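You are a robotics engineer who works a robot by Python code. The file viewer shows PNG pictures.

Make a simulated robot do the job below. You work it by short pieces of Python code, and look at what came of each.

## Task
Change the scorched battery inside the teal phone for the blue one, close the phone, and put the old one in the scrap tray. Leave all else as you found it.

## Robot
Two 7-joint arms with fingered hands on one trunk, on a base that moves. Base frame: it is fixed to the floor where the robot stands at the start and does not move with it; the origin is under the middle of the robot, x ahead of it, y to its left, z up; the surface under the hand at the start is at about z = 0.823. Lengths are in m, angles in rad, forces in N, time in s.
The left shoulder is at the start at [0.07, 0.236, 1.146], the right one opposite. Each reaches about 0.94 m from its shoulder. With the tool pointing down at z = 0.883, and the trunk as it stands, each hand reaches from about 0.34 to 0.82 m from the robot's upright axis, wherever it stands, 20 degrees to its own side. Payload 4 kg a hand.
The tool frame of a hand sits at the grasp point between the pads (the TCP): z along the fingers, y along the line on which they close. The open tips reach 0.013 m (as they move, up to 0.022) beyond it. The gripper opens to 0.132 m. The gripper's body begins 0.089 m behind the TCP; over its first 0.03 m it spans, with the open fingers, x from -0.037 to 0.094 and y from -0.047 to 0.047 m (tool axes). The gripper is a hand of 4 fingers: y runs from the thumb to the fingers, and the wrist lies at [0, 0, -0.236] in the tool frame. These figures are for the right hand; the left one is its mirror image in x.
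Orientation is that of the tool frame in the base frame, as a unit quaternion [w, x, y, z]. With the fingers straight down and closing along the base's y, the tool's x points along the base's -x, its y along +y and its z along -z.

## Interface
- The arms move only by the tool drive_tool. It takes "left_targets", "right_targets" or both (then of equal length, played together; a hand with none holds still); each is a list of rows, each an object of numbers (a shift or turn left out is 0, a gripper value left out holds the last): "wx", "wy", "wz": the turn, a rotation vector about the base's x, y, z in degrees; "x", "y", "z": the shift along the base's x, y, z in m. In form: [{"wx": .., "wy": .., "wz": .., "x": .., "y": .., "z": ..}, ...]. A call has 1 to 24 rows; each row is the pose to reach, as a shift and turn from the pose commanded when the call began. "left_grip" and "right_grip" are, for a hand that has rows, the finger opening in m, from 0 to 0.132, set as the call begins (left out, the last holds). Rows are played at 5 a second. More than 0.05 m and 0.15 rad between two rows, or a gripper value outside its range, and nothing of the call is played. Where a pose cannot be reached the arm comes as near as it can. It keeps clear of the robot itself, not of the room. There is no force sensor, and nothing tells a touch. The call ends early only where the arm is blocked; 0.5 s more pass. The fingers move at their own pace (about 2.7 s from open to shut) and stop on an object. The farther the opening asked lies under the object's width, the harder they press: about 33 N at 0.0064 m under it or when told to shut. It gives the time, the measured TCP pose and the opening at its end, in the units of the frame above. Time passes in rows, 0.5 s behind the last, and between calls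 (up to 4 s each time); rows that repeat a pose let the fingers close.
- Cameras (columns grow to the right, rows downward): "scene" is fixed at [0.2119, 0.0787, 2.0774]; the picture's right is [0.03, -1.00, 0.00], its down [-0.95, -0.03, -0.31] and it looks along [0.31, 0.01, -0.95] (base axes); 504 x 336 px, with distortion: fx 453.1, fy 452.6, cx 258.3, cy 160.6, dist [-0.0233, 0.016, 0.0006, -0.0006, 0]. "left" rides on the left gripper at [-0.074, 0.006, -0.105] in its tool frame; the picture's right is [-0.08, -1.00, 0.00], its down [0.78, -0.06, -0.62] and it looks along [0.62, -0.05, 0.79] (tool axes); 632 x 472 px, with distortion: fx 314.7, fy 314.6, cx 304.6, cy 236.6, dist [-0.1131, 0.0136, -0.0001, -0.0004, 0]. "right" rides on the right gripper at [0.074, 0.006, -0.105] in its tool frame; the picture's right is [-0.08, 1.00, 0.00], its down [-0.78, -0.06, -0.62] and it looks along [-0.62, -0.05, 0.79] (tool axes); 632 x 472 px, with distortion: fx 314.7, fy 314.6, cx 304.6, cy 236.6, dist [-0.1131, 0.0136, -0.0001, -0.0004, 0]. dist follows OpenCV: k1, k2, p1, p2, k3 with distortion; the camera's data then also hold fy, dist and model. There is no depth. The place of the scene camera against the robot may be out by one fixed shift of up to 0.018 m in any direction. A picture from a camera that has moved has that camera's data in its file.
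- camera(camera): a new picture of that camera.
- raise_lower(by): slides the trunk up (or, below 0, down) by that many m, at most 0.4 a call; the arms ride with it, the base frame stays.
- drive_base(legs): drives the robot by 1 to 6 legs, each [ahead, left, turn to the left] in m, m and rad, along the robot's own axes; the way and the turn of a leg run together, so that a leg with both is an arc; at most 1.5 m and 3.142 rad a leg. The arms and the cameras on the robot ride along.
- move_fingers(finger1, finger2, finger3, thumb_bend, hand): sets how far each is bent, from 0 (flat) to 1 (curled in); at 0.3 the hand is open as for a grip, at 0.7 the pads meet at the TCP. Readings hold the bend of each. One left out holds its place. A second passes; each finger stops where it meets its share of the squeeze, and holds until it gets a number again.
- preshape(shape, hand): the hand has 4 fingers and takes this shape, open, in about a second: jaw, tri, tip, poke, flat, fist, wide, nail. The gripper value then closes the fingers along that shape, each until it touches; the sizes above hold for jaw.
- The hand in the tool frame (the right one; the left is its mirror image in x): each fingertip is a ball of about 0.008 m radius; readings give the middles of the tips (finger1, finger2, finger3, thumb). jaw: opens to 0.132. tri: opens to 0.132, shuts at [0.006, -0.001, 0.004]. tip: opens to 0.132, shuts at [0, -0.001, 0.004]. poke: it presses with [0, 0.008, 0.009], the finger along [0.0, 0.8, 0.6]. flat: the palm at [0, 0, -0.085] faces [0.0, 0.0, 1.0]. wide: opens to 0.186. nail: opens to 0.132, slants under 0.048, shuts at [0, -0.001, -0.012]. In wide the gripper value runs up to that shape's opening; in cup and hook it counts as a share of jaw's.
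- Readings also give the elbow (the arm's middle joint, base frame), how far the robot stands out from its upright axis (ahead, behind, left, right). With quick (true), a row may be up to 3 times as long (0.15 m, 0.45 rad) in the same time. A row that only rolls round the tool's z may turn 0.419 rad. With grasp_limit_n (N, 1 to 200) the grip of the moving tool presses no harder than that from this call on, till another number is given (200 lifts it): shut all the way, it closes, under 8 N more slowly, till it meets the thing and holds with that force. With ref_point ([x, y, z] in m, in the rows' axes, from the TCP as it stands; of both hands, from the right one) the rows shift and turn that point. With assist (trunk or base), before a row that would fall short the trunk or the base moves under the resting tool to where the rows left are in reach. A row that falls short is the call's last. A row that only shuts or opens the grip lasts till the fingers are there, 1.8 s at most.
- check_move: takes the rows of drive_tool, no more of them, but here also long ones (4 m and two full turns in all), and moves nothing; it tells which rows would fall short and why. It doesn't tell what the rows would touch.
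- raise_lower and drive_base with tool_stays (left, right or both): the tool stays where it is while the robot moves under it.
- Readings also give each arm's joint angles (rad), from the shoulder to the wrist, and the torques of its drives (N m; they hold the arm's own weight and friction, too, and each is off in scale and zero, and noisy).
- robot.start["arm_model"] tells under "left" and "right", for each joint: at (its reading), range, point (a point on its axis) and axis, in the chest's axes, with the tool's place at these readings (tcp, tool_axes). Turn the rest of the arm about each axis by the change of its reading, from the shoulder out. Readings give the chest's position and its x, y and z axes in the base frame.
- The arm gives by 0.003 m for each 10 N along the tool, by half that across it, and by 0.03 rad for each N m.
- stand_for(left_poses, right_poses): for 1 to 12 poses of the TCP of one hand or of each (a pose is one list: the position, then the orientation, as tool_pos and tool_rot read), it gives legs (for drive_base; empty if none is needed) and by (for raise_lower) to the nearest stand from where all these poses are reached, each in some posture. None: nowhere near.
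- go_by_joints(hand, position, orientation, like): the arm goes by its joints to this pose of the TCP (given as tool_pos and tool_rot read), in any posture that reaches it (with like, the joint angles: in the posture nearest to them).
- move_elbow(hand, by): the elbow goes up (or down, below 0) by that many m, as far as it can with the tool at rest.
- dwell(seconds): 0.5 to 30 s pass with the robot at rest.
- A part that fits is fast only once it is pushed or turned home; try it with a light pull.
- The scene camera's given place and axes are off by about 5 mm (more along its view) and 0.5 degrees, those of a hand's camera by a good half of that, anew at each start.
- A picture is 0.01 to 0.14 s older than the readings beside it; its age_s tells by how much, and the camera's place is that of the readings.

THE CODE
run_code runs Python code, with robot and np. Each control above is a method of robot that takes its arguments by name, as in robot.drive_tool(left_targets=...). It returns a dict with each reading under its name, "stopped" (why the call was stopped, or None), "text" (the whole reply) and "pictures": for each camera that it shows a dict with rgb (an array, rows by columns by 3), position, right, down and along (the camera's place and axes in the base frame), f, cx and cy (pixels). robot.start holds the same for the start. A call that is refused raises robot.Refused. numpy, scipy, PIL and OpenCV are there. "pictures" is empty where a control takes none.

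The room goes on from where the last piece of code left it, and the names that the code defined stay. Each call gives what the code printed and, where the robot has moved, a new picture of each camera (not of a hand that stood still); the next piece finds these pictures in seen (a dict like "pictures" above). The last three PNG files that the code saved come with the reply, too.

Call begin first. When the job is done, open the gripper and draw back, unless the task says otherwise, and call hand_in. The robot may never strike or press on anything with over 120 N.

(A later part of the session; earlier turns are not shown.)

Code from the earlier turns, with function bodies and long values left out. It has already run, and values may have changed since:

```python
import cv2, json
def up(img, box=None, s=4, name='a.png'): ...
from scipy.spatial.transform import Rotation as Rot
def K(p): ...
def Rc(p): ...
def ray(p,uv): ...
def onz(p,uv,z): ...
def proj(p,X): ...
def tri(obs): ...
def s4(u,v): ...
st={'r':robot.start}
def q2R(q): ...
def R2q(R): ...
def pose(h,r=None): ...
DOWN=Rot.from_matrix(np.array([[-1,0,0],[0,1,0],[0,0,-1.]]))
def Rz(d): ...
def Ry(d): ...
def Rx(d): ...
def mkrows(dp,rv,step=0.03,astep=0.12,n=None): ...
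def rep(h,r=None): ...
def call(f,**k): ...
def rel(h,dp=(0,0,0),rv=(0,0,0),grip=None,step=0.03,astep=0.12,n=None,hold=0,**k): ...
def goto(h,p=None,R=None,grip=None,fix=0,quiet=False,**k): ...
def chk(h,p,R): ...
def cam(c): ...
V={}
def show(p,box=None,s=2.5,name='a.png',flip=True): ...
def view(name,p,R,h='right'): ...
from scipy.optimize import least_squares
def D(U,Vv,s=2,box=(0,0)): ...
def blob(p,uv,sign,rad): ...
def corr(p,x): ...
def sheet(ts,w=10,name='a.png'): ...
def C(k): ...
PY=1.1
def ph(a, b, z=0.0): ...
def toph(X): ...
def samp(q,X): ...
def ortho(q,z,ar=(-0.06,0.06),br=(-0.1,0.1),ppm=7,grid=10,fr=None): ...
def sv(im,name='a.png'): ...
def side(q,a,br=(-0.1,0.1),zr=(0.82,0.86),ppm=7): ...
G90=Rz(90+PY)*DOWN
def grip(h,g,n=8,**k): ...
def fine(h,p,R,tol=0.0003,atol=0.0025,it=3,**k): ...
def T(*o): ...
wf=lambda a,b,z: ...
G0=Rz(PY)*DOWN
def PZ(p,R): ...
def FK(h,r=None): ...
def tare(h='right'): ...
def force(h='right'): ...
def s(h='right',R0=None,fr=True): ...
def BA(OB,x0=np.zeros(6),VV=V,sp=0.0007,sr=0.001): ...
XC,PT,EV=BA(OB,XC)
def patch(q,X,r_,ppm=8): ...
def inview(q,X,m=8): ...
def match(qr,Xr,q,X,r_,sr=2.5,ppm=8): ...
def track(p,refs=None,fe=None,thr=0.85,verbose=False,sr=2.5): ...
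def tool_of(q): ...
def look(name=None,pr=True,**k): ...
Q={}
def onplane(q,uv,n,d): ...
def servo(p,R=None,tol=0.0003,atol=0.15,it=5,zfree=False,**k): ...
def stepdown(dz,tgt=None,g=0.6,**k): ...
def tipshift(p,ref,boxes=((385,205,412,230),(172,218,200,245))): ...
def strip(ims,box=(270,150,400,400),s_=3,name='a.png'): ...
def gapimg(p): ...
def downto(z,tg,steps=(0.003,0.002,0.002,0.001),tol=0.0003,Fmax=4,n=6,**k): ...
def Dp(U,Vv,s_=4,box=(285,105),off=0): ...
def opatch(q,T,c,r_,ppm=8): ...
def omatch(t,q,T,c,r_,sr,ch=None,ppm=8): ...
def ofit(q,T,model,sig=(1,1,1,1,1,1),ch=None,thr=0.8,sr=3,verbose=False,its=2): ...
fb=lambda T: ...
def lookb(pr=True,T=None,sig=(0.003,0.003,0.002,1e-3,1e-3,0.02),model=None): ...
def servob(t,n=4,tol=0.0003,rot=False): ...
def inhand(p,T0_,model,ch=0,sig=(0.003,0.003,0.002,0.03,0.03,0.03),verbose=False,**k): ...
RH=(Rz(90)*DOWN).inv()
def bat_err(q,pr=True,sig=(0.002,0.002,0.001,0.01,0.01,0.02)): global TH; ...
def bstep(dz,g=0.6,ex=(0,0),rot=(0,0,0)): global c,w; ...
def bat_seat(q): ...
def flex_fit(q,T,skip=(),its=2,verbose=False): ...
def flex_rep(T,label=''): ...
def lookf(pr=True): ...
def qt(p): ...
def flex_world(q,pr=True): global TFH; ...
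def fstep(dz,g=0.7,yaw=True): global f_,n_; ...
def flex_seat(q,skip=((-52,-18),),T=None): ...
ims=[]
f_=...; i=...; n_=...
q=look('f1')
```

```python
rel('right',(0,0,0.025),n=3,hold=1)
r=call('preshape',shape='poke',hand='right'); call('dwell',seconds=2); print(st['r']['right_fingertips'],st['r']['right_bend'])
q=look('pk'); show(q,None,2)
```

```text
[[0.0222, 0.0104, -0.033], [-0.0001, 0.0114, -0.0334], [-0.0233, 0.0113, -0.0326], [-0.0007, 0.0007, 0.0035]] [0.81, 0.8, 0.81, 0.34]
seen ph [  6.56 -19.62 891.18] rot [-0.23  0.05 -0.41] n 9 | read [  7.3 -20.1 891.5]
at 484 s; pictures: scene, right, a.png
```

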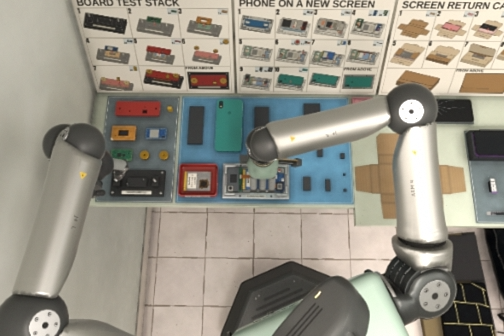

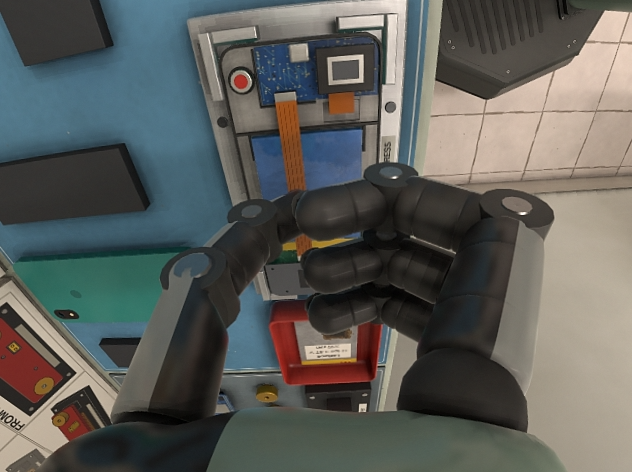

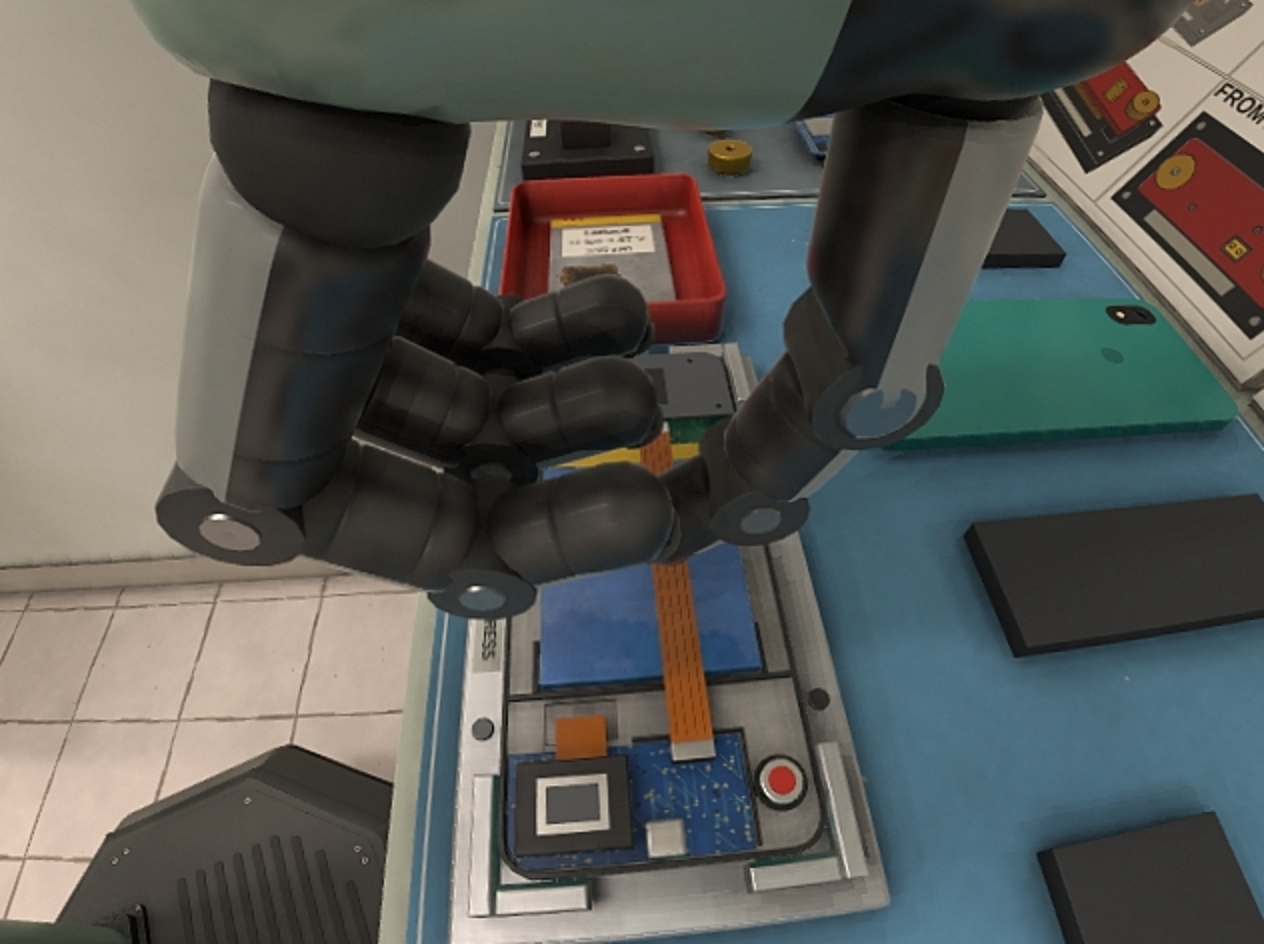

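```python
call('preshape',shape='nail',hand='right'); grip('right',0.0,n=16,grasp_limit_n=10)
def press_plug(b,Fm=8):
    tg=ph(0.0078,b,0.848)
    q=servo(tg,G90,it=3,tol=0.0005,atol=0.5); tare(); st['q']=q
    F=stepdown(-0.002,tg)
    for i in range(9):
        tp,_=tool_of(st['q'])
        F=stepdown(-0.001,tg if tp[2]>0.8453 else None)
        if F[2]>Fm: break
    call('dwell',seconds=1); print(force()); im=st['q']
    rel('right',(0,0,0.012),n=6,hold=1)
    return im
im=press_plug(-0.0579)
goto('right',ph(0.008,-0.008,0.868),G90,step=0.01,hold=3,quiet=True); q=look('f2'); flex_seat(q,skip=((5,42),))
strip([im,q],(230,105,430,400),3.5)
```

```text
grip 0.0 gap 0.0 tips [[0.0228, 0.0783, 0.0043], [-0.0008, 0.0049, -0.0104], [-0.0237, 0.0775, 0.0033], [0.0004, -0.009, -0.0123]] [0.26, 0.77, 0.27, 0.89]
servo 3 ph [  8.05 -57.52 848.65] rot [ 0.19 -0.22  0.09] n 12
ph [  7.54 -57.9  846.53] rot [ 0.07 -0.11  0.12] n 12 F [-0.1 -0.1 -0.7] tips [  4.9 -10.4] [ -9.  -12.3]
ph [  7.72 -57.64 844.99] rot [ 0.12 -0.15  0.06] n 5 F [ 0.4 -0.2 -1.8] tips [  4.9 -10.4] [ -9.  -12.3]
ph [  8.39 -57.47 844.56] rot [ 0.11 -0.19  0.08] n 12 F [ 0.4  0.1 -2.6] tips [  4.9 -10.4] [ -9.  -12.3]
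ph [  8.03 -57.72 843.84] rot [ 0.13 -0.13  0.1 ] n 12 F [ 0.1  0.2 -1.3] tips [  4.9 -10.4] [ -9.  -12.3]
ph [  7.83 -57.09 843.52] rot [ 0.13 -0.14  0.08] n 12 F [ 0.6 -0.6  0.1] tips [  2.9 -11.2] [ -9.  -12.3]
ph [  8.07 -57.05 843.22] rot [ 0.12 -0.14  0.11] n 12 F [-0.6 -0.4  4.2] tips [  3.  -12.7] [ -9.  -12.3]
ph [  7.91 -57.07 842.84] rot [ 0.17 -0.2   0.12] n 11 F [ 0.3 -0.7  3.7] tips [  3.  -12.7] [ -9.  -12.3]
ph [  8.18 -57.   842.61] rot [ 0.17 -0.22  0.1 ] n 11 F [-0.8 -0.9  5.9] tips [  3.  -12.7] [ -9.  -12.3]
ph [  8.05 -57.06 842.46] rot [ 0.24 -0.26  0.12] n 11 F [0.1 1.1 6.7] tips [  3.  -12.7] [ -8.4 -14.4]
ph [  8.38 -57.03 841.99] rot [ 0.27 -0.38  0.07] n 12 F [0.2 0.4 9.9] tips [  3.  -12.7] [ -8.4 -14.4]
[-0.2957  0.6825 10.5248]
seen ph [  8.35  -7.74 868.02] rot [-0.12  0.28 -0.22] n 12 | read [  8.8  -7.9 868.2]
   on seat plane: near [0.35 0.03] far a -0.32 len 96.84
at 508 s; pictures: scene, right, a.png
```

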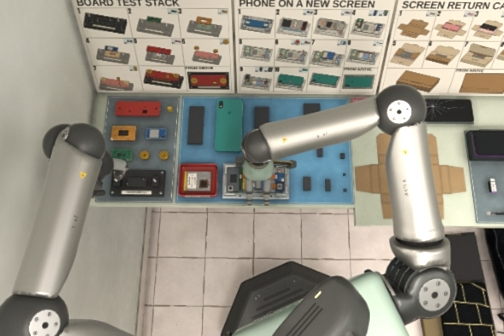

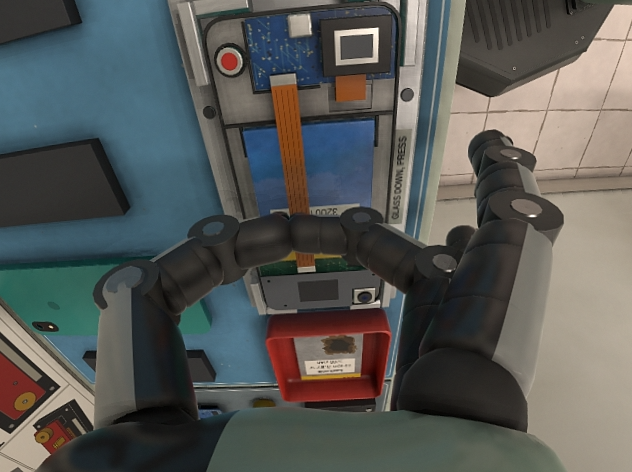

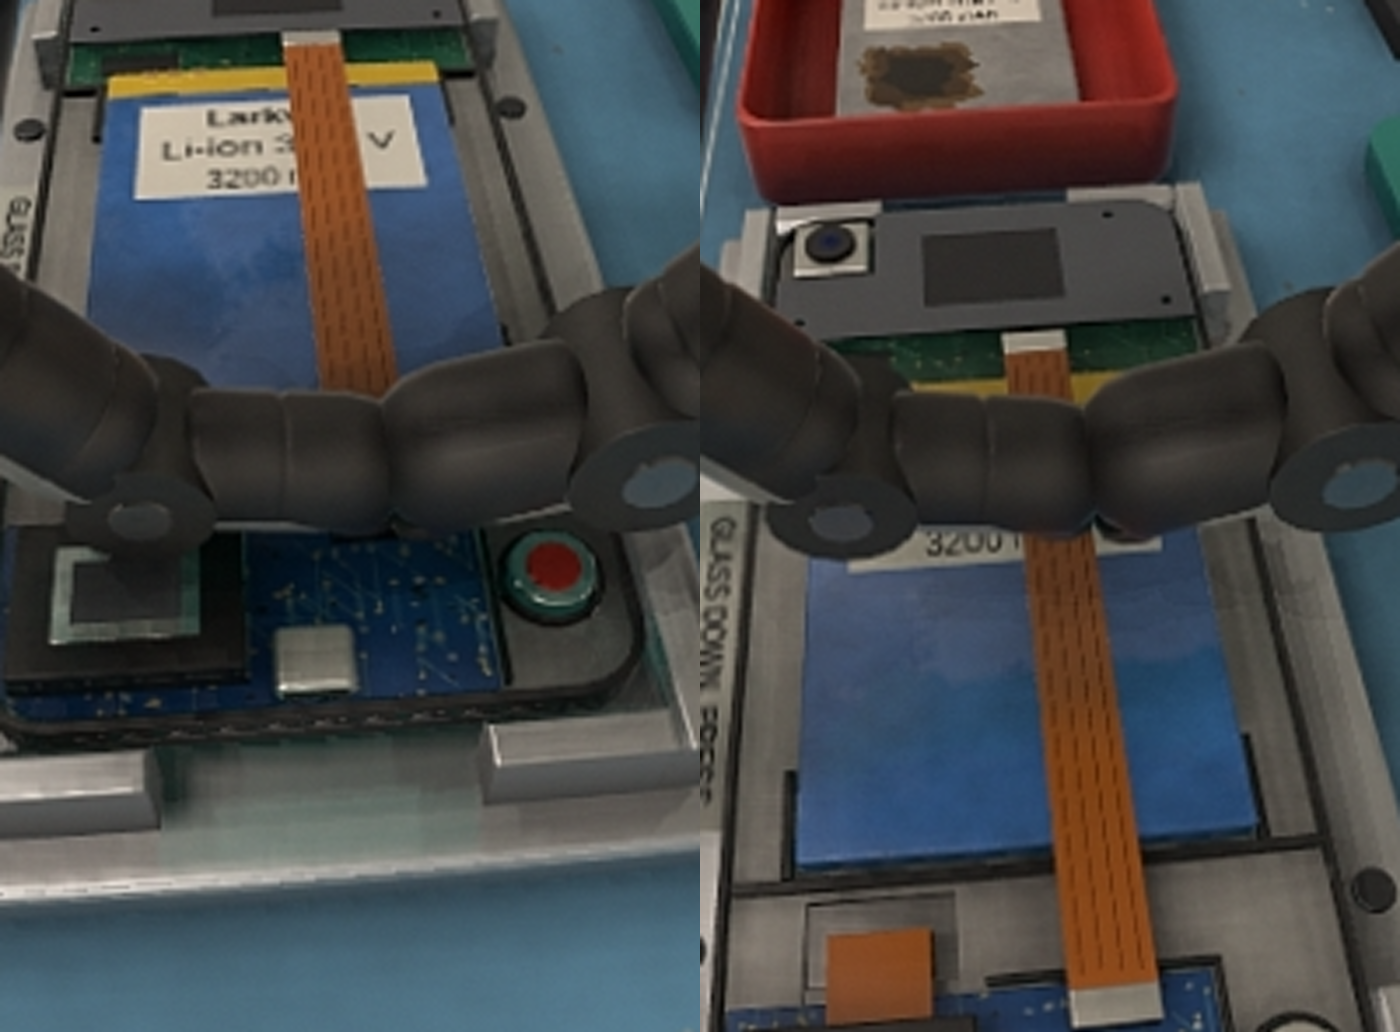

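```python
im=press_plug(0.0427)
rel('right',(0,0,0.012),n=2,grip=0.06)
goto('right',ph(0.008,-0.008,0.868),G90,step=0.01,hold=8,quiet=True); q=look('f3'); flex_seat(q,skip=()); bat_seat(q)
goto('right',(0.53,0.107,0.877),Rz(PY)*Ry(-35)*DOWN,step=0.02,astep=0.1,hold=3,grip=0.132)
q3=look('f4',refs=['o5','o4'])
sv(np.vstack([side(x,a,br=(-0.07,0.06),zr=(0.836,0.853),ppm=11) for a in (0.0032,-0.028) for x in (q3,C('o5'))]),'b.png')
show(q3,(130,220,560,420),3.6,'a.png')
```

```text
servo 3 ph [  7.89  43.85 848.09] rot [0.17 0.16 0.15] n 4
ph [  7.41  42.91 846.12] rot [0.1  0.16 0.17] n 5 F [ 0.3  0.  -0.6] tips [  2.7 -12. ] [ -9.3 -13.5]
ph [  8.54  43.18 845.71] rot [0.21 0.17 0.06] n 5 F [ 0.6 -0.3 -0.1] tips [  2.7 -12. ] [ -9.3 -13.5]
ph [  8.21  42.51 844.6 ] rot [0.12 0.15 0.1 ] n 5 F [ 0.2 -0.1 -0. ] tips [  2.7 -12. ] [ -9.3 -13.5]
ph [  8.87  42.77 843.62] rot [0.2  0.15 0.09] n 5 F [-0.4  0.3 -0.3] tips [  2.7 -12. ] [ -9.3 -13.5]
ph [  8.53  42.9  843.15] rot [0.14 0.26 0.21] n 5 F [ 0.8  0.2 -1.1] tips [  2.7 -12. ] [ -9.3 -13.5]
ph [  8.31  42.75 843.25] rot [0.15 0.26 0.19] n 4 F [1.3 0.2 2.2] tips [  2.7 -12. ] [ -9.3 -13.5]
ph [  8.26  42.92 842.83] rot [0.17 0.23 0.2 ] n 5 F [ 1.5 -0.6  3.8] tips [  2.7 -12. ] [ -9.3 -13.5]
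ph [  8.19  42.89 842.67] rot [0.23 0.2  0.15] n 5 F [ 1.3 -1.   5.2] tips [  2.7 -12. ] [ -9.3 -13.5]
ph [  8.09  42.79 842.66] rot [0.24 0.2  0.13] n 4 F [ 1.4 -0.9  7.8] tips [  2.7 -12. ] [ -8.5 -13.9]
ph [  8.12  42.98 842.12] rot [0.21 0.03 0.12] n 5 F [ 1.4 -1.3 10.7] tips [  2.7 -12. ] [ -8.5 -13.9]
[ 1.4719 -1.54   10.722 ]
seen ph [  9.18  -8.2  867.47] rot [-0.37  0.16 -0.29] n 15 | read [  8.2  -9.4 868.4]
   on seat plane: near [ 0.35 -0.05] far a -0.28 len 96.95
battery [0.37 0.33 0.08] [-0.12  0.23 -0.12]
right pos [0.5317 0.1094 0.8753] rv(deg, from DOWN) [  0.12 -35.27   0.93] gap 0.1318 stopped None
seen ph [-21.68   3.09 874.86] rot [ 28.13 -27.29 -87.03] n 9 | read [-20.9   2.9 875.3]
at 529 s; pictures: scene, right, b.png, a.png
```

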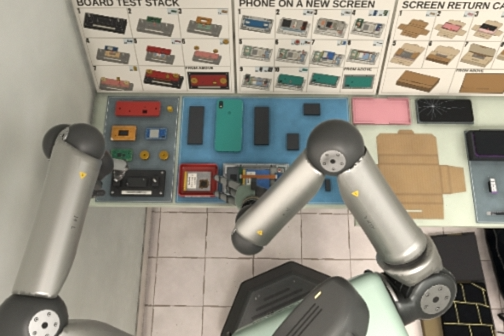

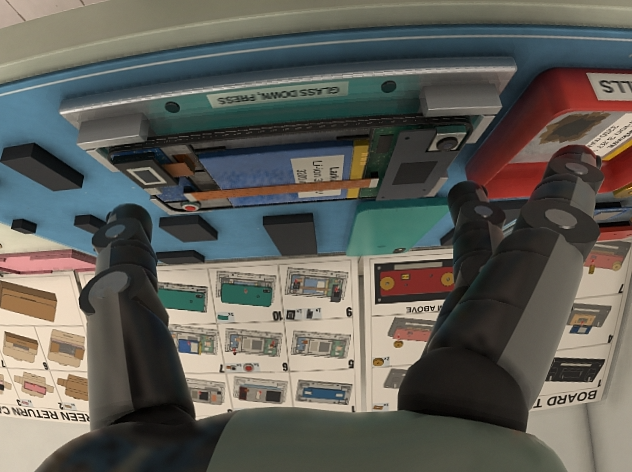

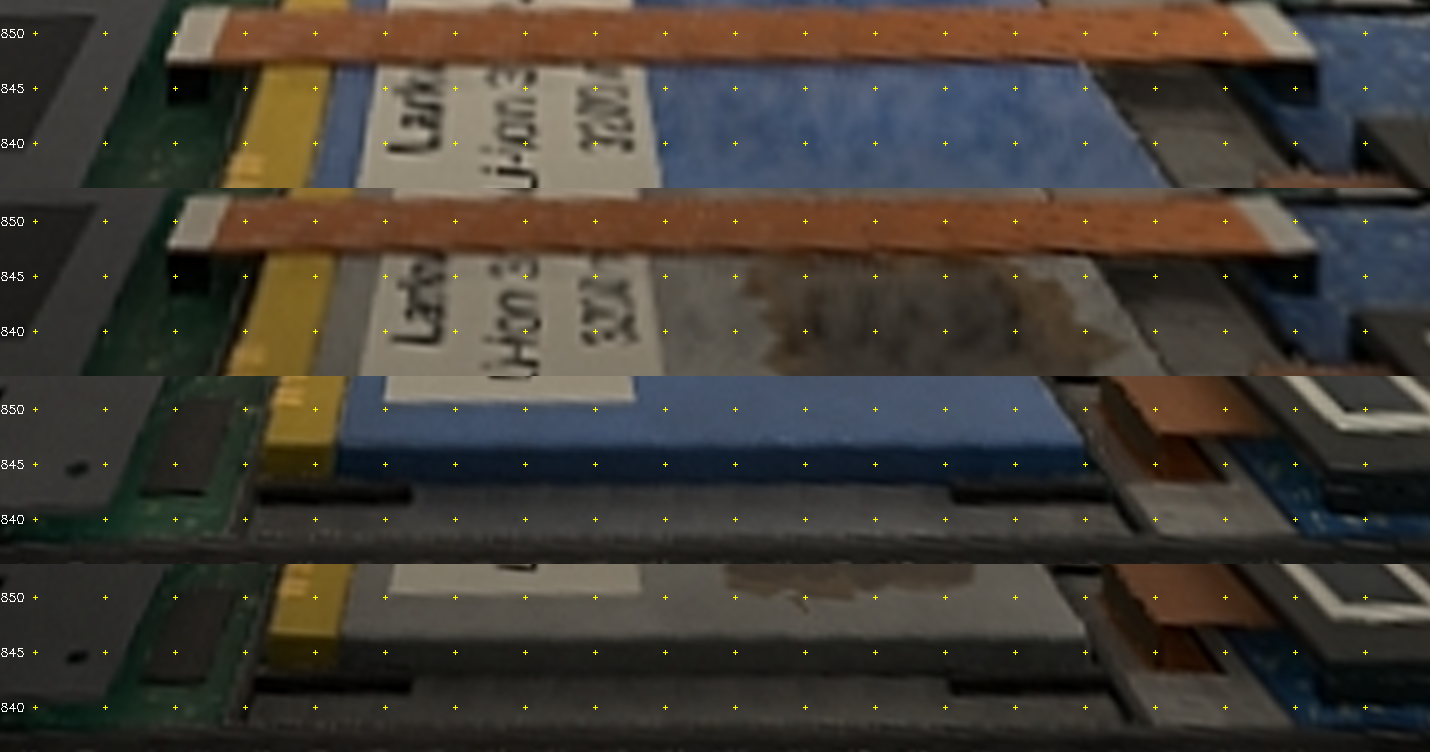

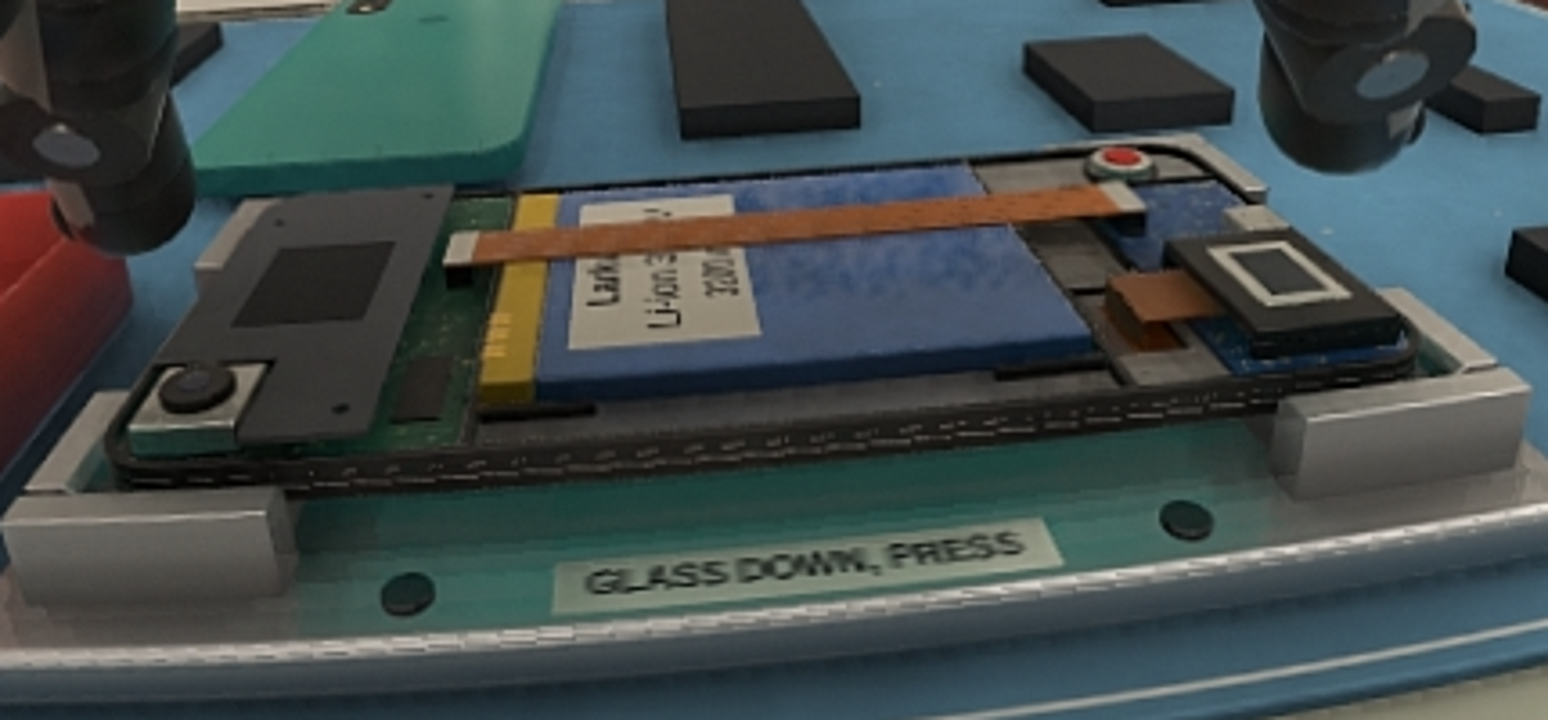

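```python
goto('right',ph(0,0,0.885),G90,step=0.02,astep=0.1,hold=1)
call('preshape',shape='jaw',hand='right'); grip('right',0.088,n=6,grasp_limit_n=20)
q=servo(ph(0,0,0.866),G90,it=1,tol=0.001,atol=0.4); Q['ref1']=q
q=servo(ph(0,0,0.853),G90,it=1,tol=0.001,atol=0.4); Q['ref0']=q
sv(np.vstack([cv2.resize(x['rgb'][::-1,::-1][60:472],None,fx=2.2,fy=2.2,interpolation=cv2.INTER_CUBIC) for x in (q,V['g1'])]))
```

```text
right pos [0.5526 0.106  0.8856] rv(deg, from DOWN) [-0.  -0.  91.3] gap 0.1318 stopped None
grip 0.088 gap 0.0876 tips [[0.0237, 0.052, 0.0047], [-0.0005, 0.0513, 0.0066], [-0.0239, 0.0522, 0.0059], [-0.0003, -0.0544, 0.0039]] [0.44, 0.44, 0.43, 0.44]
servo 1 ph [ -0.12  -0.27 866.35] rot [ 0.04  0.07 -0.08] n 15
servo 1 ph [ -0.73   1.   852.91] rot [0.01 0.17 0.44] n 15
at 538 s; pictures: scene, right, a.png
```

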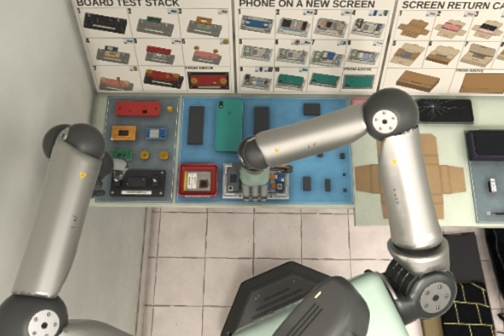

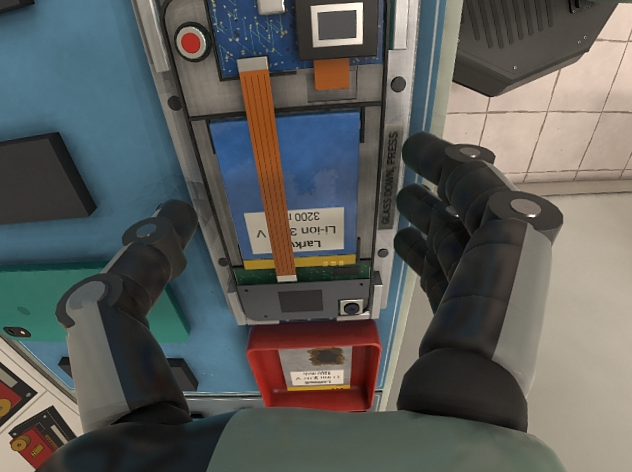

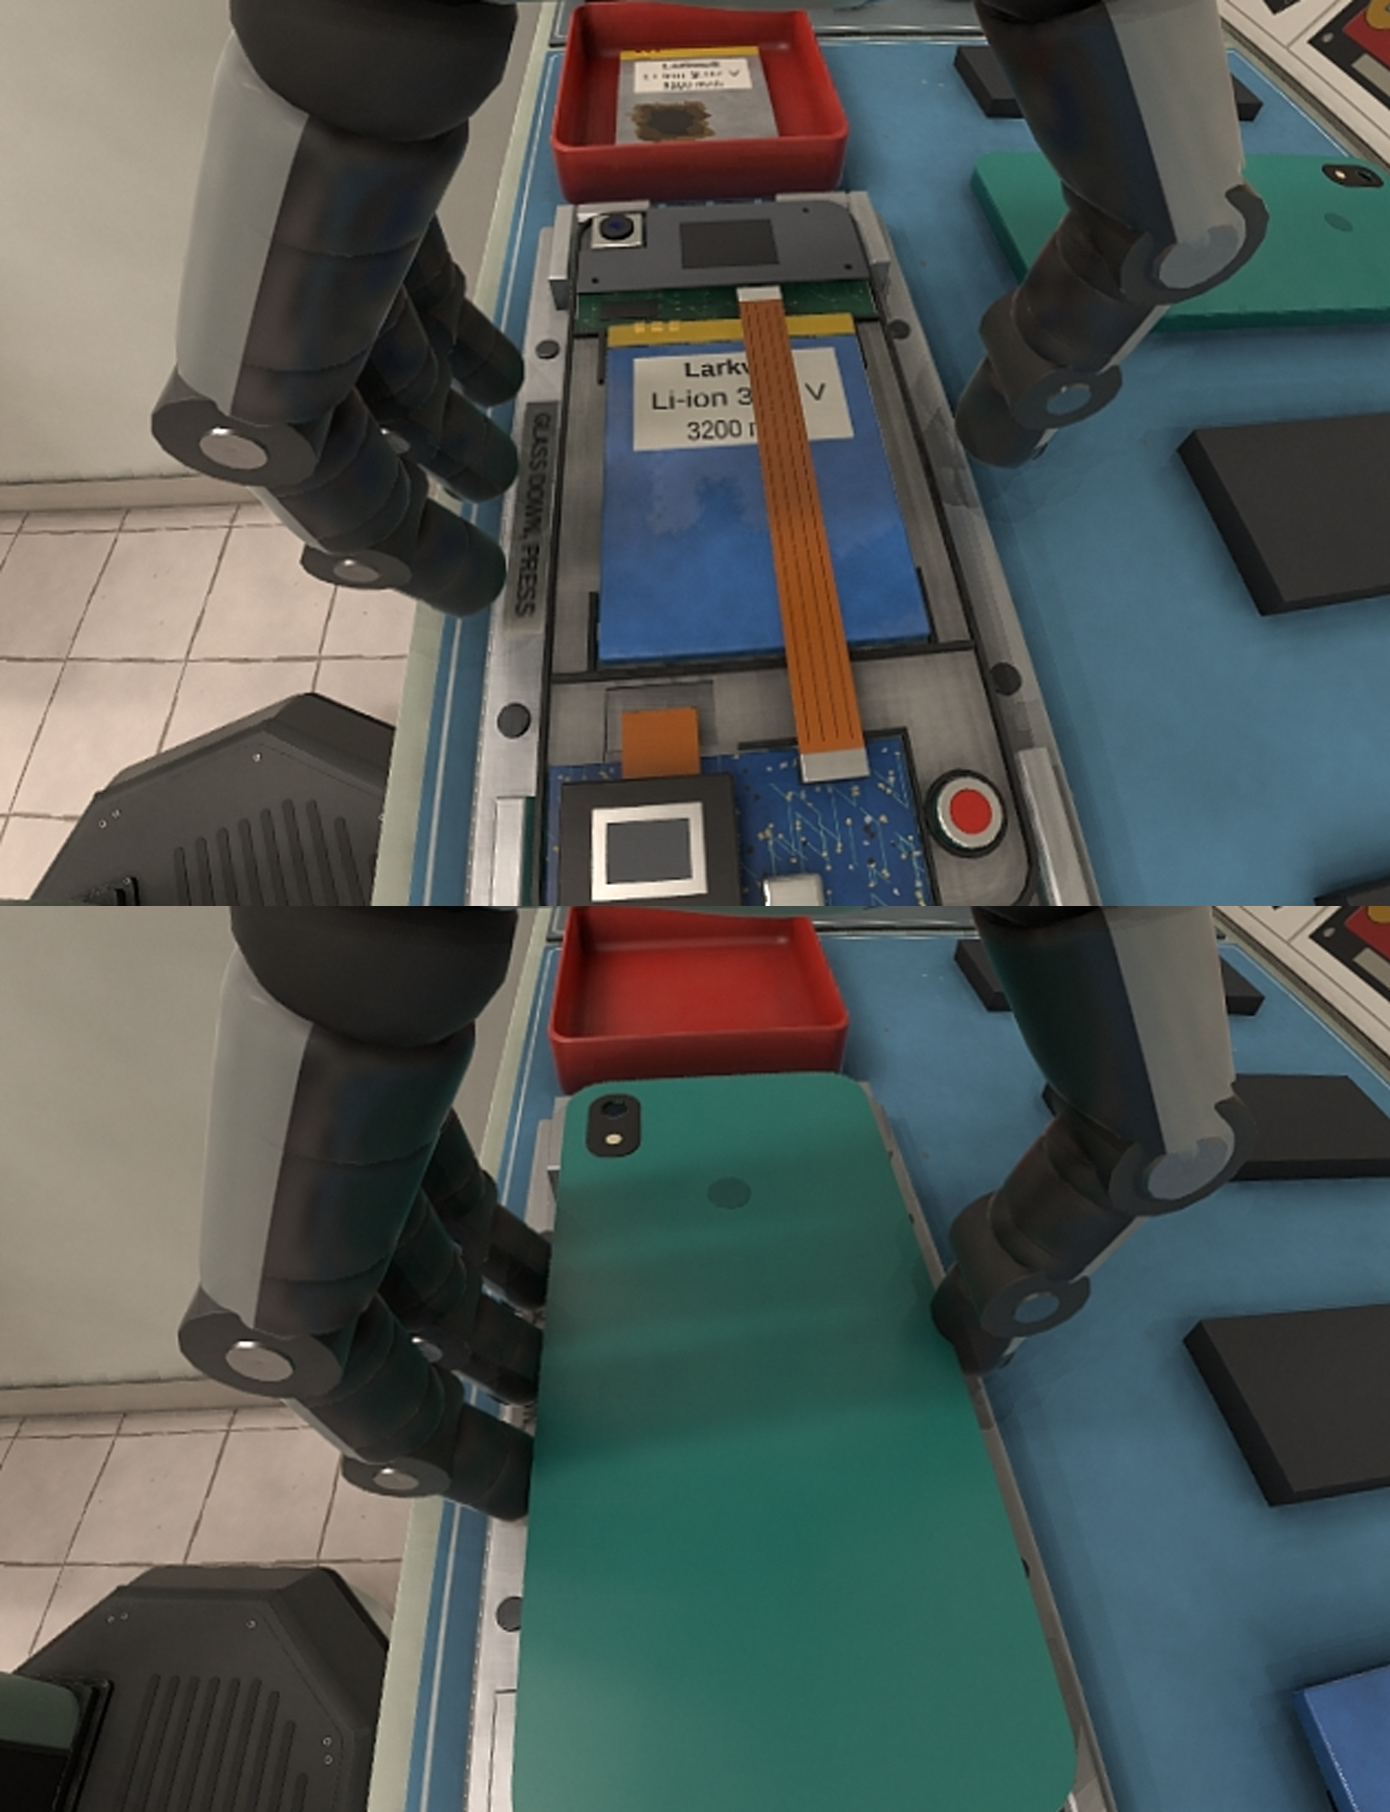

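```python
def R0(U,Vv,z): return onz(Q['ref0'],D(U,Vv,2.2,(0,60)),z)
FO={'H2':(PT['H2'],3.5),'H1':(PT['H1'],3.5)}
for n,(U,Vv,z,r_) in dict(st1=(497,798,.842,2.5),f3a=(1199,430,.8327,4),f3b=(1283,598,.8327,4),f3c=(1178,448,.8227,4),f3d=(1262,614,.8227,4),fb=(1335,878,.8327,3),f1a=(962,46,.8327,6),f1b=(985,117,.8227,5),
        t1=(556,140,.845,6),t2=(845,130,.845,6),l1=(634,60,.829,5),l2=(748,56,.829,5),l3=(634,95,.829,5),l4=(752,90,.829,5),sc=(668,118,.829,10),sp=(920,262,.8224,3),sp2=(930,78,.8224,6),st2=(556,280,.842,3)).items():
    FO[n]=(R0(U,Vv,z),r_)
_C=C
def C(k):
    if isinstance(k,str) and k in ('ref0','ref1'): return Q[k]
    return _C(k)
def tracko(p,**k): return track(p,refs=['ref0','ref1'],fe=FO,**k)
for k in ('ref1','f3','c3'):
    q=track(V[k] if k in V else dict(Q[k]),refs=['ref0'],fe=FO,verbose=True) if k in V else None
    if q: print(k,np.round((tool_of(q)[0]-tool_of(Q[k])[0])*1000,2),q.get('n'))
# cover outline fit
def outline(W=77.3,L=166.0,r=10.0):
    P_=[]
    for sg in (-1,1):
        for b in np.arange(-70,71,5.0): P_.append((sg*W/2,b,sg,0))
        for a in np.arange(-27,28,4.5): P_.append((a,sg*L/2,0,sg))
    return np.array(P_)
OL=outline()
def cover_fit(q,T,sig=(0.003,0.003,0.003,0.03,0.03,0.03),its=3,verbose=False,skip=None):
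    T0_=T
    for it in range(its):
        rng=4 if it==0 else 1.8
        t=np.arange(-rng,rng+0.01,0.1); ob=[]
        for a,b,na,nb in OL:
            if skip and skip(a,b): continue
            Xl=np.stack([a+na*t,b+nb*t,0*t],-1)/1e3; X=T[1].apply(Xl)+T[0]
            if not(inview(q,X[0],3) and inview(q,X[-1],3)): continue
            tang=T[1].apply([nb,na,0])*1e-3
            pr=np.mean([samp(q,(X+tang*o)[None])[0].astype(float) for o in (-1,0,1)],0)
            ci=pr[:4].mean(0)
            if not(ci[1]>ci[0]*1.15 and ci[1]>ci[2]*1.02): continue
            d=np.linalg.norm(pr-ci,axis=1); co=d[-6:].mean()
            if co<18: continue
            i=np.argmax(d>0.5*min(co,d[min(len(d)-1,np.argmax(d>12)+12)]+1e-6 if d.max()>12 else co))
            if i<3: continue
            g=np.clip(np.gradient(d),0,None); lo,hi=max(i-6,0),min(i+7,len(t)); e=(g[lo:hi]**2@t[lo:hi])/(g[lo:hi]**2).sum()
            ob.append((a,b,na,nb,ray(q,proj(q,T[1].apply(np.array([a+na*e,b+nb*e,0])/1e3)+T[0]))[0]))
        bl=[]
        for c,r_,tm in MC:
            if inview(q,T[1].apply(c)+T[0]):
                y,sc=omatch(tm,q,T,c,r_,rng)
                if sc>0.7: bl.append((c,ray(q,proj(q,T[1].apply(y)+T[0]))[0]))
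        A_=np.array([o[:4] for o in ob]); Dr=np.array([o[4] for o in ob]+[x[1] for x in bl])
        mk=lambda e:(T0_[0]+e[:3],Rot.from_rotvec(e[3:])*T0_[1])
        def f(e):
            o,R=mk(e); c=R.inv().apply(q['position']-o); d=R.inv().apply(Dr); Y=(c-d*(c[2]/d[:,2:3]))[:,:2]*1e3
            r1=((Y[:len(ob)]-A_[:,:2])*A_[:,2:]).sum(1)/0.15
            r2=np.array([(Y[len(ob)+j]-x[0][:2]*1e3)/0.07 for j,x in enumerate(bl)]).ravel()
            return np.r_[r1,r2,e/np.array(sig)]
        s_=least_squares(f,np.zeros(6),loss='cauchy',f_scale=1.5,x_scale=1e-3); T=mk(s_.x)
    if verbose: print('edges',len(ob),'inl',int((np.abs(s_.fun[:len(ob)])<2).sum()),'blobs',len(bl),np.round(s_.fun[len(ob):-6]*0.07,2))
    return T
TC0=(ph(0,0,0.8495),Rz(PY))
MC=[(np.array(c)/1e3,r_,opatch(C('f'),TC0,np.array(c)/1e3,r_)) for c,r_ in (((0.2,38,0),7),((-26.4,58.6,0),5))]
FO_old={k:v for k,v in FO.items() if k[0] in 'Hf' or k.startswith('s') and k!='sc'}
def crep(T,label=''):
    c=(toph(T[0])-[0,0,0.8495])*1000; w=(T[1]*Rz(PY).inv()).as_rotvec(degrees=True); print(label,'cover',np.round(c,2),np.round(w,2)); return c,w
for k in ('f','g','pre','pre2','g1'):
    q=C(k) if k in EV else track(V[k],refs=['ref0','ref1'],fe=FO_old)
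    crep(cover_fit(q,TC0,verbose=True,skip=(lambda a,b:b<-80) ),k+' n=%s'%q.get('n'))
```

```text
{'H2': np.float64(0.24), 'H1': np.float64(0.15), 'f3a': np.float64(0.56), 'f3b': np.float64(0.64), 'f3c': np.float64(0.54), 'f3d': np.float64(0.24), 'fb': np.float64(5.25), 'f1a': np.float64(0.86), 'f1b': np.float64(0.02), 't1': np.float64(0.39), 't2': np.float64(0.08), 'l2': np.float64(0.19), 'l3': np.float64(0.26), 'l4': np.float64(0.17), 'sc': np.float64(0.31), 'sp': np.float64(0.14), 'sp2': np.float64(0.08), 'st2': np.float64(0.14)}
f3 [-0.12  0.15 -0.13] 16
{'H2': np.float64(0.18), 'st1': np.float64(0.04), 'f3a': np.float64(0.23), 'f3b': np.float64(0.28), 'f3c': np.float64(0.16), 'f3d': np.float64(0.18), 'f1a': np.float64(1.24), 'f1b': np.float64(0.0), 't1': np.float64(0.22), 't2': np.float64(0.13), 'l2': np.float64(0.02), 'l3': np.float64(0.2), 'l4': np.float64(0.13), 'sc': np.float64(0.31), 'sp': np.float64(0.32), 'sp2': np.float64(0.27), 'st2': np.float64(0.1)}
c3 [-0.02  0.05 -0.09] 16
edges 71 inl 63 blobs 2 [-0.12  0.81  0.08 -0.03]
f n=None cover [ 0.07 -1.59  0.99] [-0.18  1.7   0.02]
edges 71 inl 63 blobs 2 [-0.02  0.04  0.    0.15]
g n=None cover [ 0.06 -0.68  0.96] [-0.69  0.38  0.02]
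edges 71 inl 68 blobs 2 [ 0.04  0.4   0.14 -0.07]
pre n=8 cover [ 0.02 -1.26  1.3 ] [ 0.03 -0.06 -0.02]
edges 71 inl 68 blobs 2 [-0.04  0.05  0.17  0.02]
pre2 n=9 cover [ 0.13 -1.04  1.16] [-0.14 -0.05  0.  ]
edges 70 inl 66 blobs 2 [-0.06  0.01  0.2   0.07]
g1 n=7 cover [ 0.19 -0.92  0.76] [ 0.02 -0.16 -0.06]
at 538 s; pictures: none, as the robot has not moved
```

```python
QO={k:(C(k) if k in EV else track(V[k],refs=['ref0','ref1'],fe=FO_old)) for k in ('f','g','pre','pre2','g1')}
sk=lambda a,b:b<-80
for W in (77.7,78.0):
    OL=outline(W=W,L=166.3)
    for k in QO: crep(cover_fit(QO[k],TC0,skip=sk),'W %.1f %s'%(W,k))
rel('right',(0,0,0.035),n=4)
goto('right',(0.72,0.193,0.875),G0,step=0.02,astep=0.1,hold=3,grip=0.092)
OL=outline(W=77.9,L=166.3)
TCP_=(np.array([0.7205,0.1935,0.834]),Rz(PY-90))
q=corr(cam('right'),XC); T_=cover_fit(q,TCP_,verbose=True,skip=sk,its=4); print(T_[0],T_[1].as_rotvec(degrees=True))
sv(ortho(q,0,ar=(-0.05,0.05),br=(-0.095,0.095),ppm=7,fr=fb(T_)))
```

```text
W 77.7 f cover [ 0.11 -0.82  0.2 ] [-0.19  1.72  0.04]
W 77.7 g cover [0.07 0.21 0.16] [-0.56  0.12  0.04]
W 77.7 pre cover [ 0.06 -0.55  0.63] [-0.02 -0.08 -0.02]
W 77.7 pre2 cover [ 0.2  -0.46  0.59] [-0.11 -0.01  0.01]
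W 77.7 g1 cover [ 0.26 -0.35  0.19] [ 0.06 -0.15 -0.04]
W 78.0 f cover [ 0.14 -0.25 -0.39] [-0.14  1.69  0.05]
W 78.0 g cover [ 0.16  0.93 -0.38] [-0.6   0.49  0.05]
W 78.0 pre cover [0.09 0.01 0.09] [ 0.03 -0.1  -0.  ]
W 78.0 pre2 cover [ 0.24 -0.08  0.19] [-0.02  0.02  0.03]
W 78.0 g1 cover [ 0.29  0.05 -0.2 ] [ 0.13 -0.15 -0.03]
right pos [0.72   0.1925 0.8757] rv(deg, from DOWN) [0.   0.11 1.15] gap 0.0905 stopped None
edges 69 inl 66 blobs 2 [-0.18  0.2   0.13  0.01]
[0.7193 0.1916 0.8331] [ -0.0194  -0.2976 -89.2942]
at 544 s; pictures: scene, right, a.png
```

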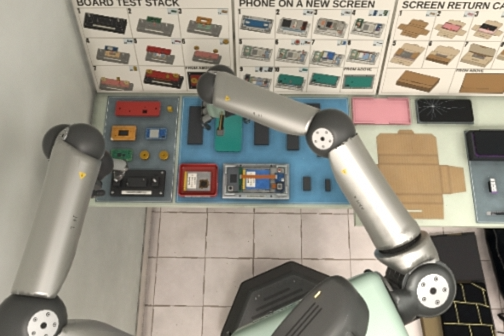

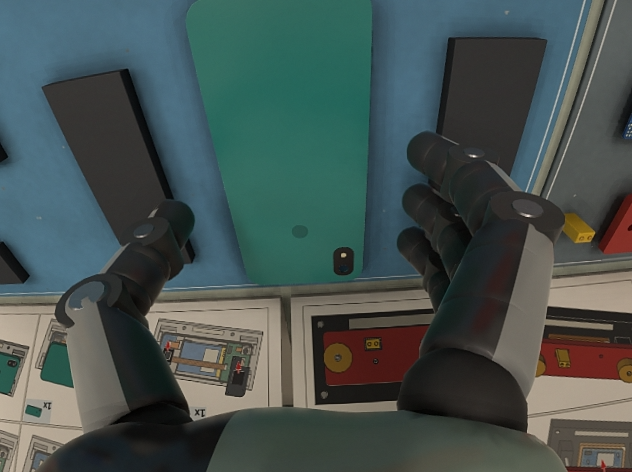

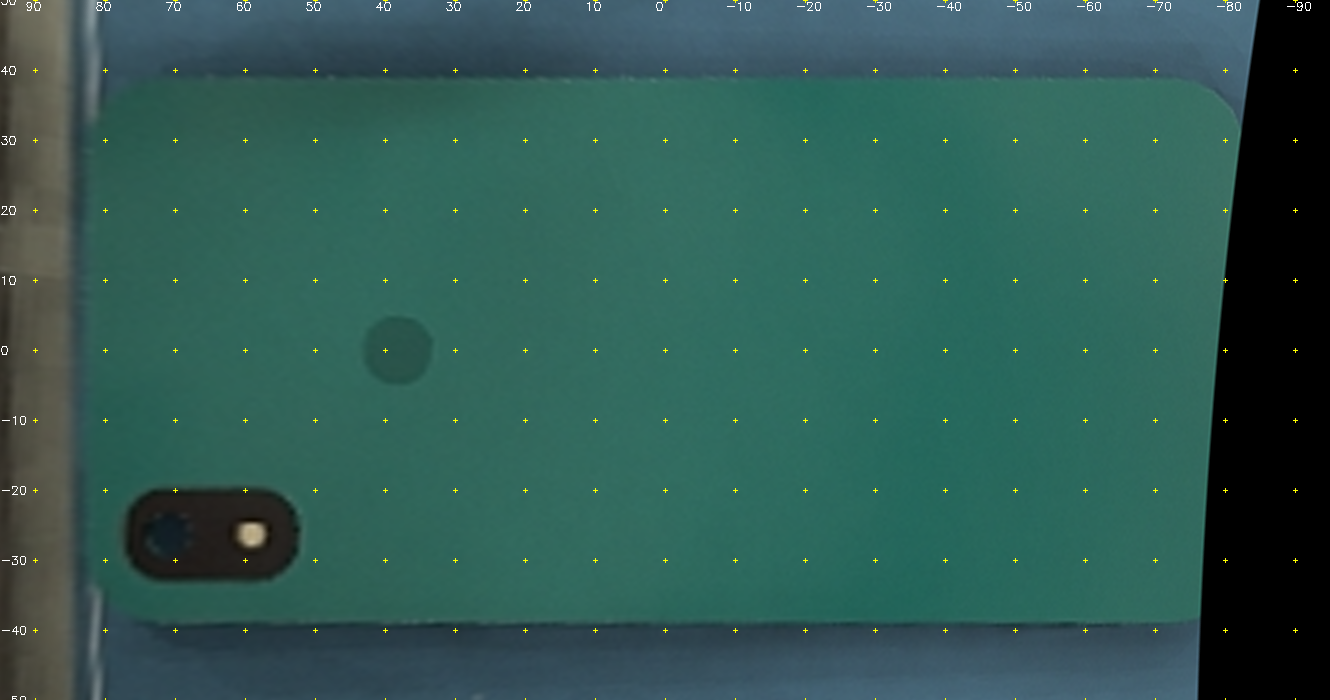

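```python
OL=outline(W=78.0,L=166.3); TCP_=T_
def lookc():
    q=corr(cam('right'),XC); T_=cover_fit(q,TCP_,skip=sk); tp,tR=tool_of(q)
    l=T_[1].inv().apply(tp-T_[0]); w=(T_[1].inv()*tR*(Rz(90)*DOWN).inv()).as_rotvec(degrees=True)
    print('tcp in cover',np.round(l*1000,2),'rot',np.round(w,2),'z',round(tp[2]*1000,1),'F',np.round(force(),1),'gap',st['r']['right_finger_gap']); st['q']=q; return l,w
GC=Rz(0.7)*DOWN
goto('right',(0.7193,0.1916,0.846),GC,step=0.008,hold=2); tare(); l,w=lookc()
for dz in (-0.004,-0.002,-0.0015,-0.001,-0.001,-0.001):
    rel('right',TCP_[1].apply([-l[0]*0.6,-l[1]*0.6,dz]),n=1,hold=2); l,w=lookc()
    if force()[2]>3: break
r=grip('right',0.066,n=8,grasp_limit_n=20); l,w=lookc()
show(st['q'],None,2)
```

```text
right pos [0.7192 0.1927 0.845 ] rv(deg, from DOWN) [-0.11  0.23  0.69] gap 0.0905 stopped None
tcp in cover [-1.52 -1.47 12.04] rot [-0.24 -0.16 -0.02] z 845.4 F [-0. -0. -0.] gap 0.0905
tcp in cover [-0.24 -0.78  8.05] rot [-0.27 -0.15 -0.03] z 840.4 F [ 0.1 -0.4 -0.7] gap 0.0905
tcp in cover [-0.94 -0.    6.34] rot [-0.06 -0.27 -0.05] z 838.4 F [-1.  -0.2 -0.6] gap 0.0905
tcp in cover [0.69 0.5  5.38] rot [-0.28 -0.14 -0.03] z 838.0 F [-0.1 -0.1 -1.4] gap 0.0905
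tcp in cover [-0.71 -0.44  4.56] rot [-0.21 -0.02 -0.04] z 838.0 F [-0.8 -0.1  0.3] gap 0.0905
tcp in cover [-0.35 -0.71  4.31] rot [-0.08  0.19 -0.02] z 837.7 F [-1.  -0.7  2.7] gap 0.0905
tcp in cover [-0.16 -0.12  3.84] rot [-0.26  0.32 -0.02] z 835.8 F [-0.9 -0.4  3.3] gap 0.0913
grip 0.066 gap 0.0719 tips [[0.0229, 0.0424, 0.0054], [-0.0001, 0.0426, 0.0055], [-0.0232, 0.0431, 0.0053], [0.0, -0.0479, 0.0043]] [0.49, 0.49, 0.49, 0.48]
tcp in cover [-1.87 -0.91  3.91] rot [ 0.02  0.01 -0.01] z 837.5 F [-0.6  2.   3.3] gap 0.0719
at 551 s; pictures: scene, right, a.png
```

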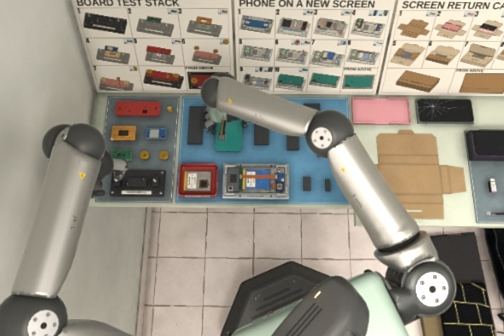

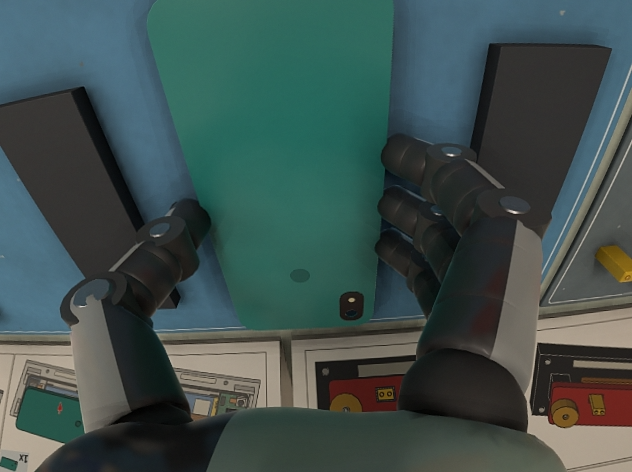

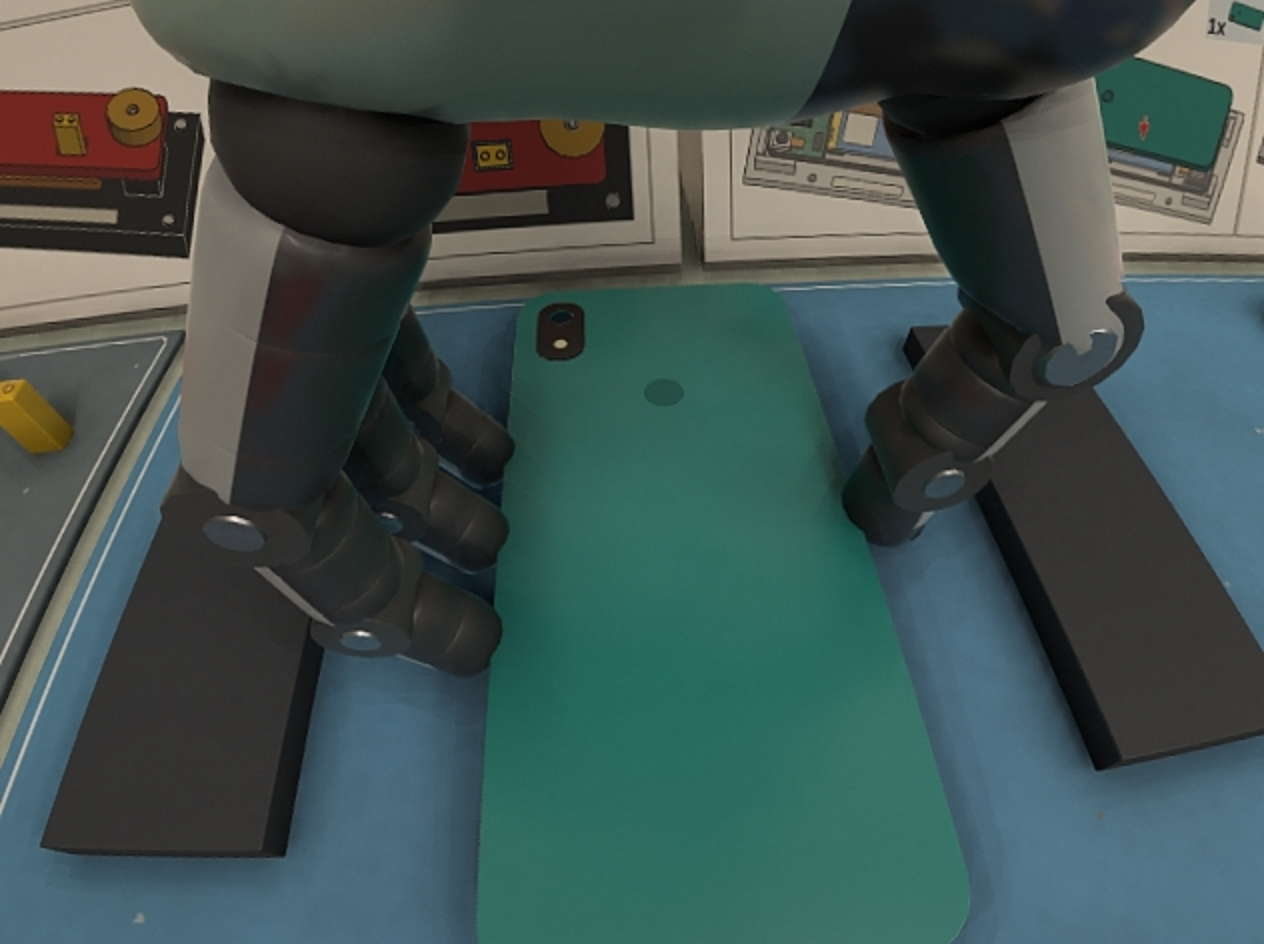

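```python
TCH=(RH.apply([0.0019,0.0009,-0.0039]),RH)
def cov_hand(p,pr=True):
    global TCH
    TCH=cover_fit(qt(p),TCH,skip=sk,sig=(0.003,0.003,0.003,0.02,0.02,0.02))
    if pr: print('in hand',np.round(TCH[0]*1000,2),np.round((RH.inv()*TCH[1]).as_rotvec(degrees=True),2),'gap',st['r']['right_finger_gap'])
cov_hand(cam('right'))
rel('right',(0,0,0.006),n=3,hold=1); cov_hand(cam('right'))
call('dwell',seconds=5); cov_hand(cam('right'))
rel('right',(0,0,0.01),n=3,hold=1); cov_hand(cam('right'))
```

```text
in hand [-0.94 -1.84  3.95] [-0.03 -0.18  0.01] gap 0.0719
in hand [-0.9  -2.45  3.91] [ 0.03 -0.08  0.03] gap 0.0718
in hand [-0.86 -2.47  3.89] [0.04 0.03 0.04] gap 0.0718
in hand [-0.96 -2.47  3.99] [ 0.03 -0.17 -0.03] gap 0.0718
at 558 s; pictures: scene, right
```

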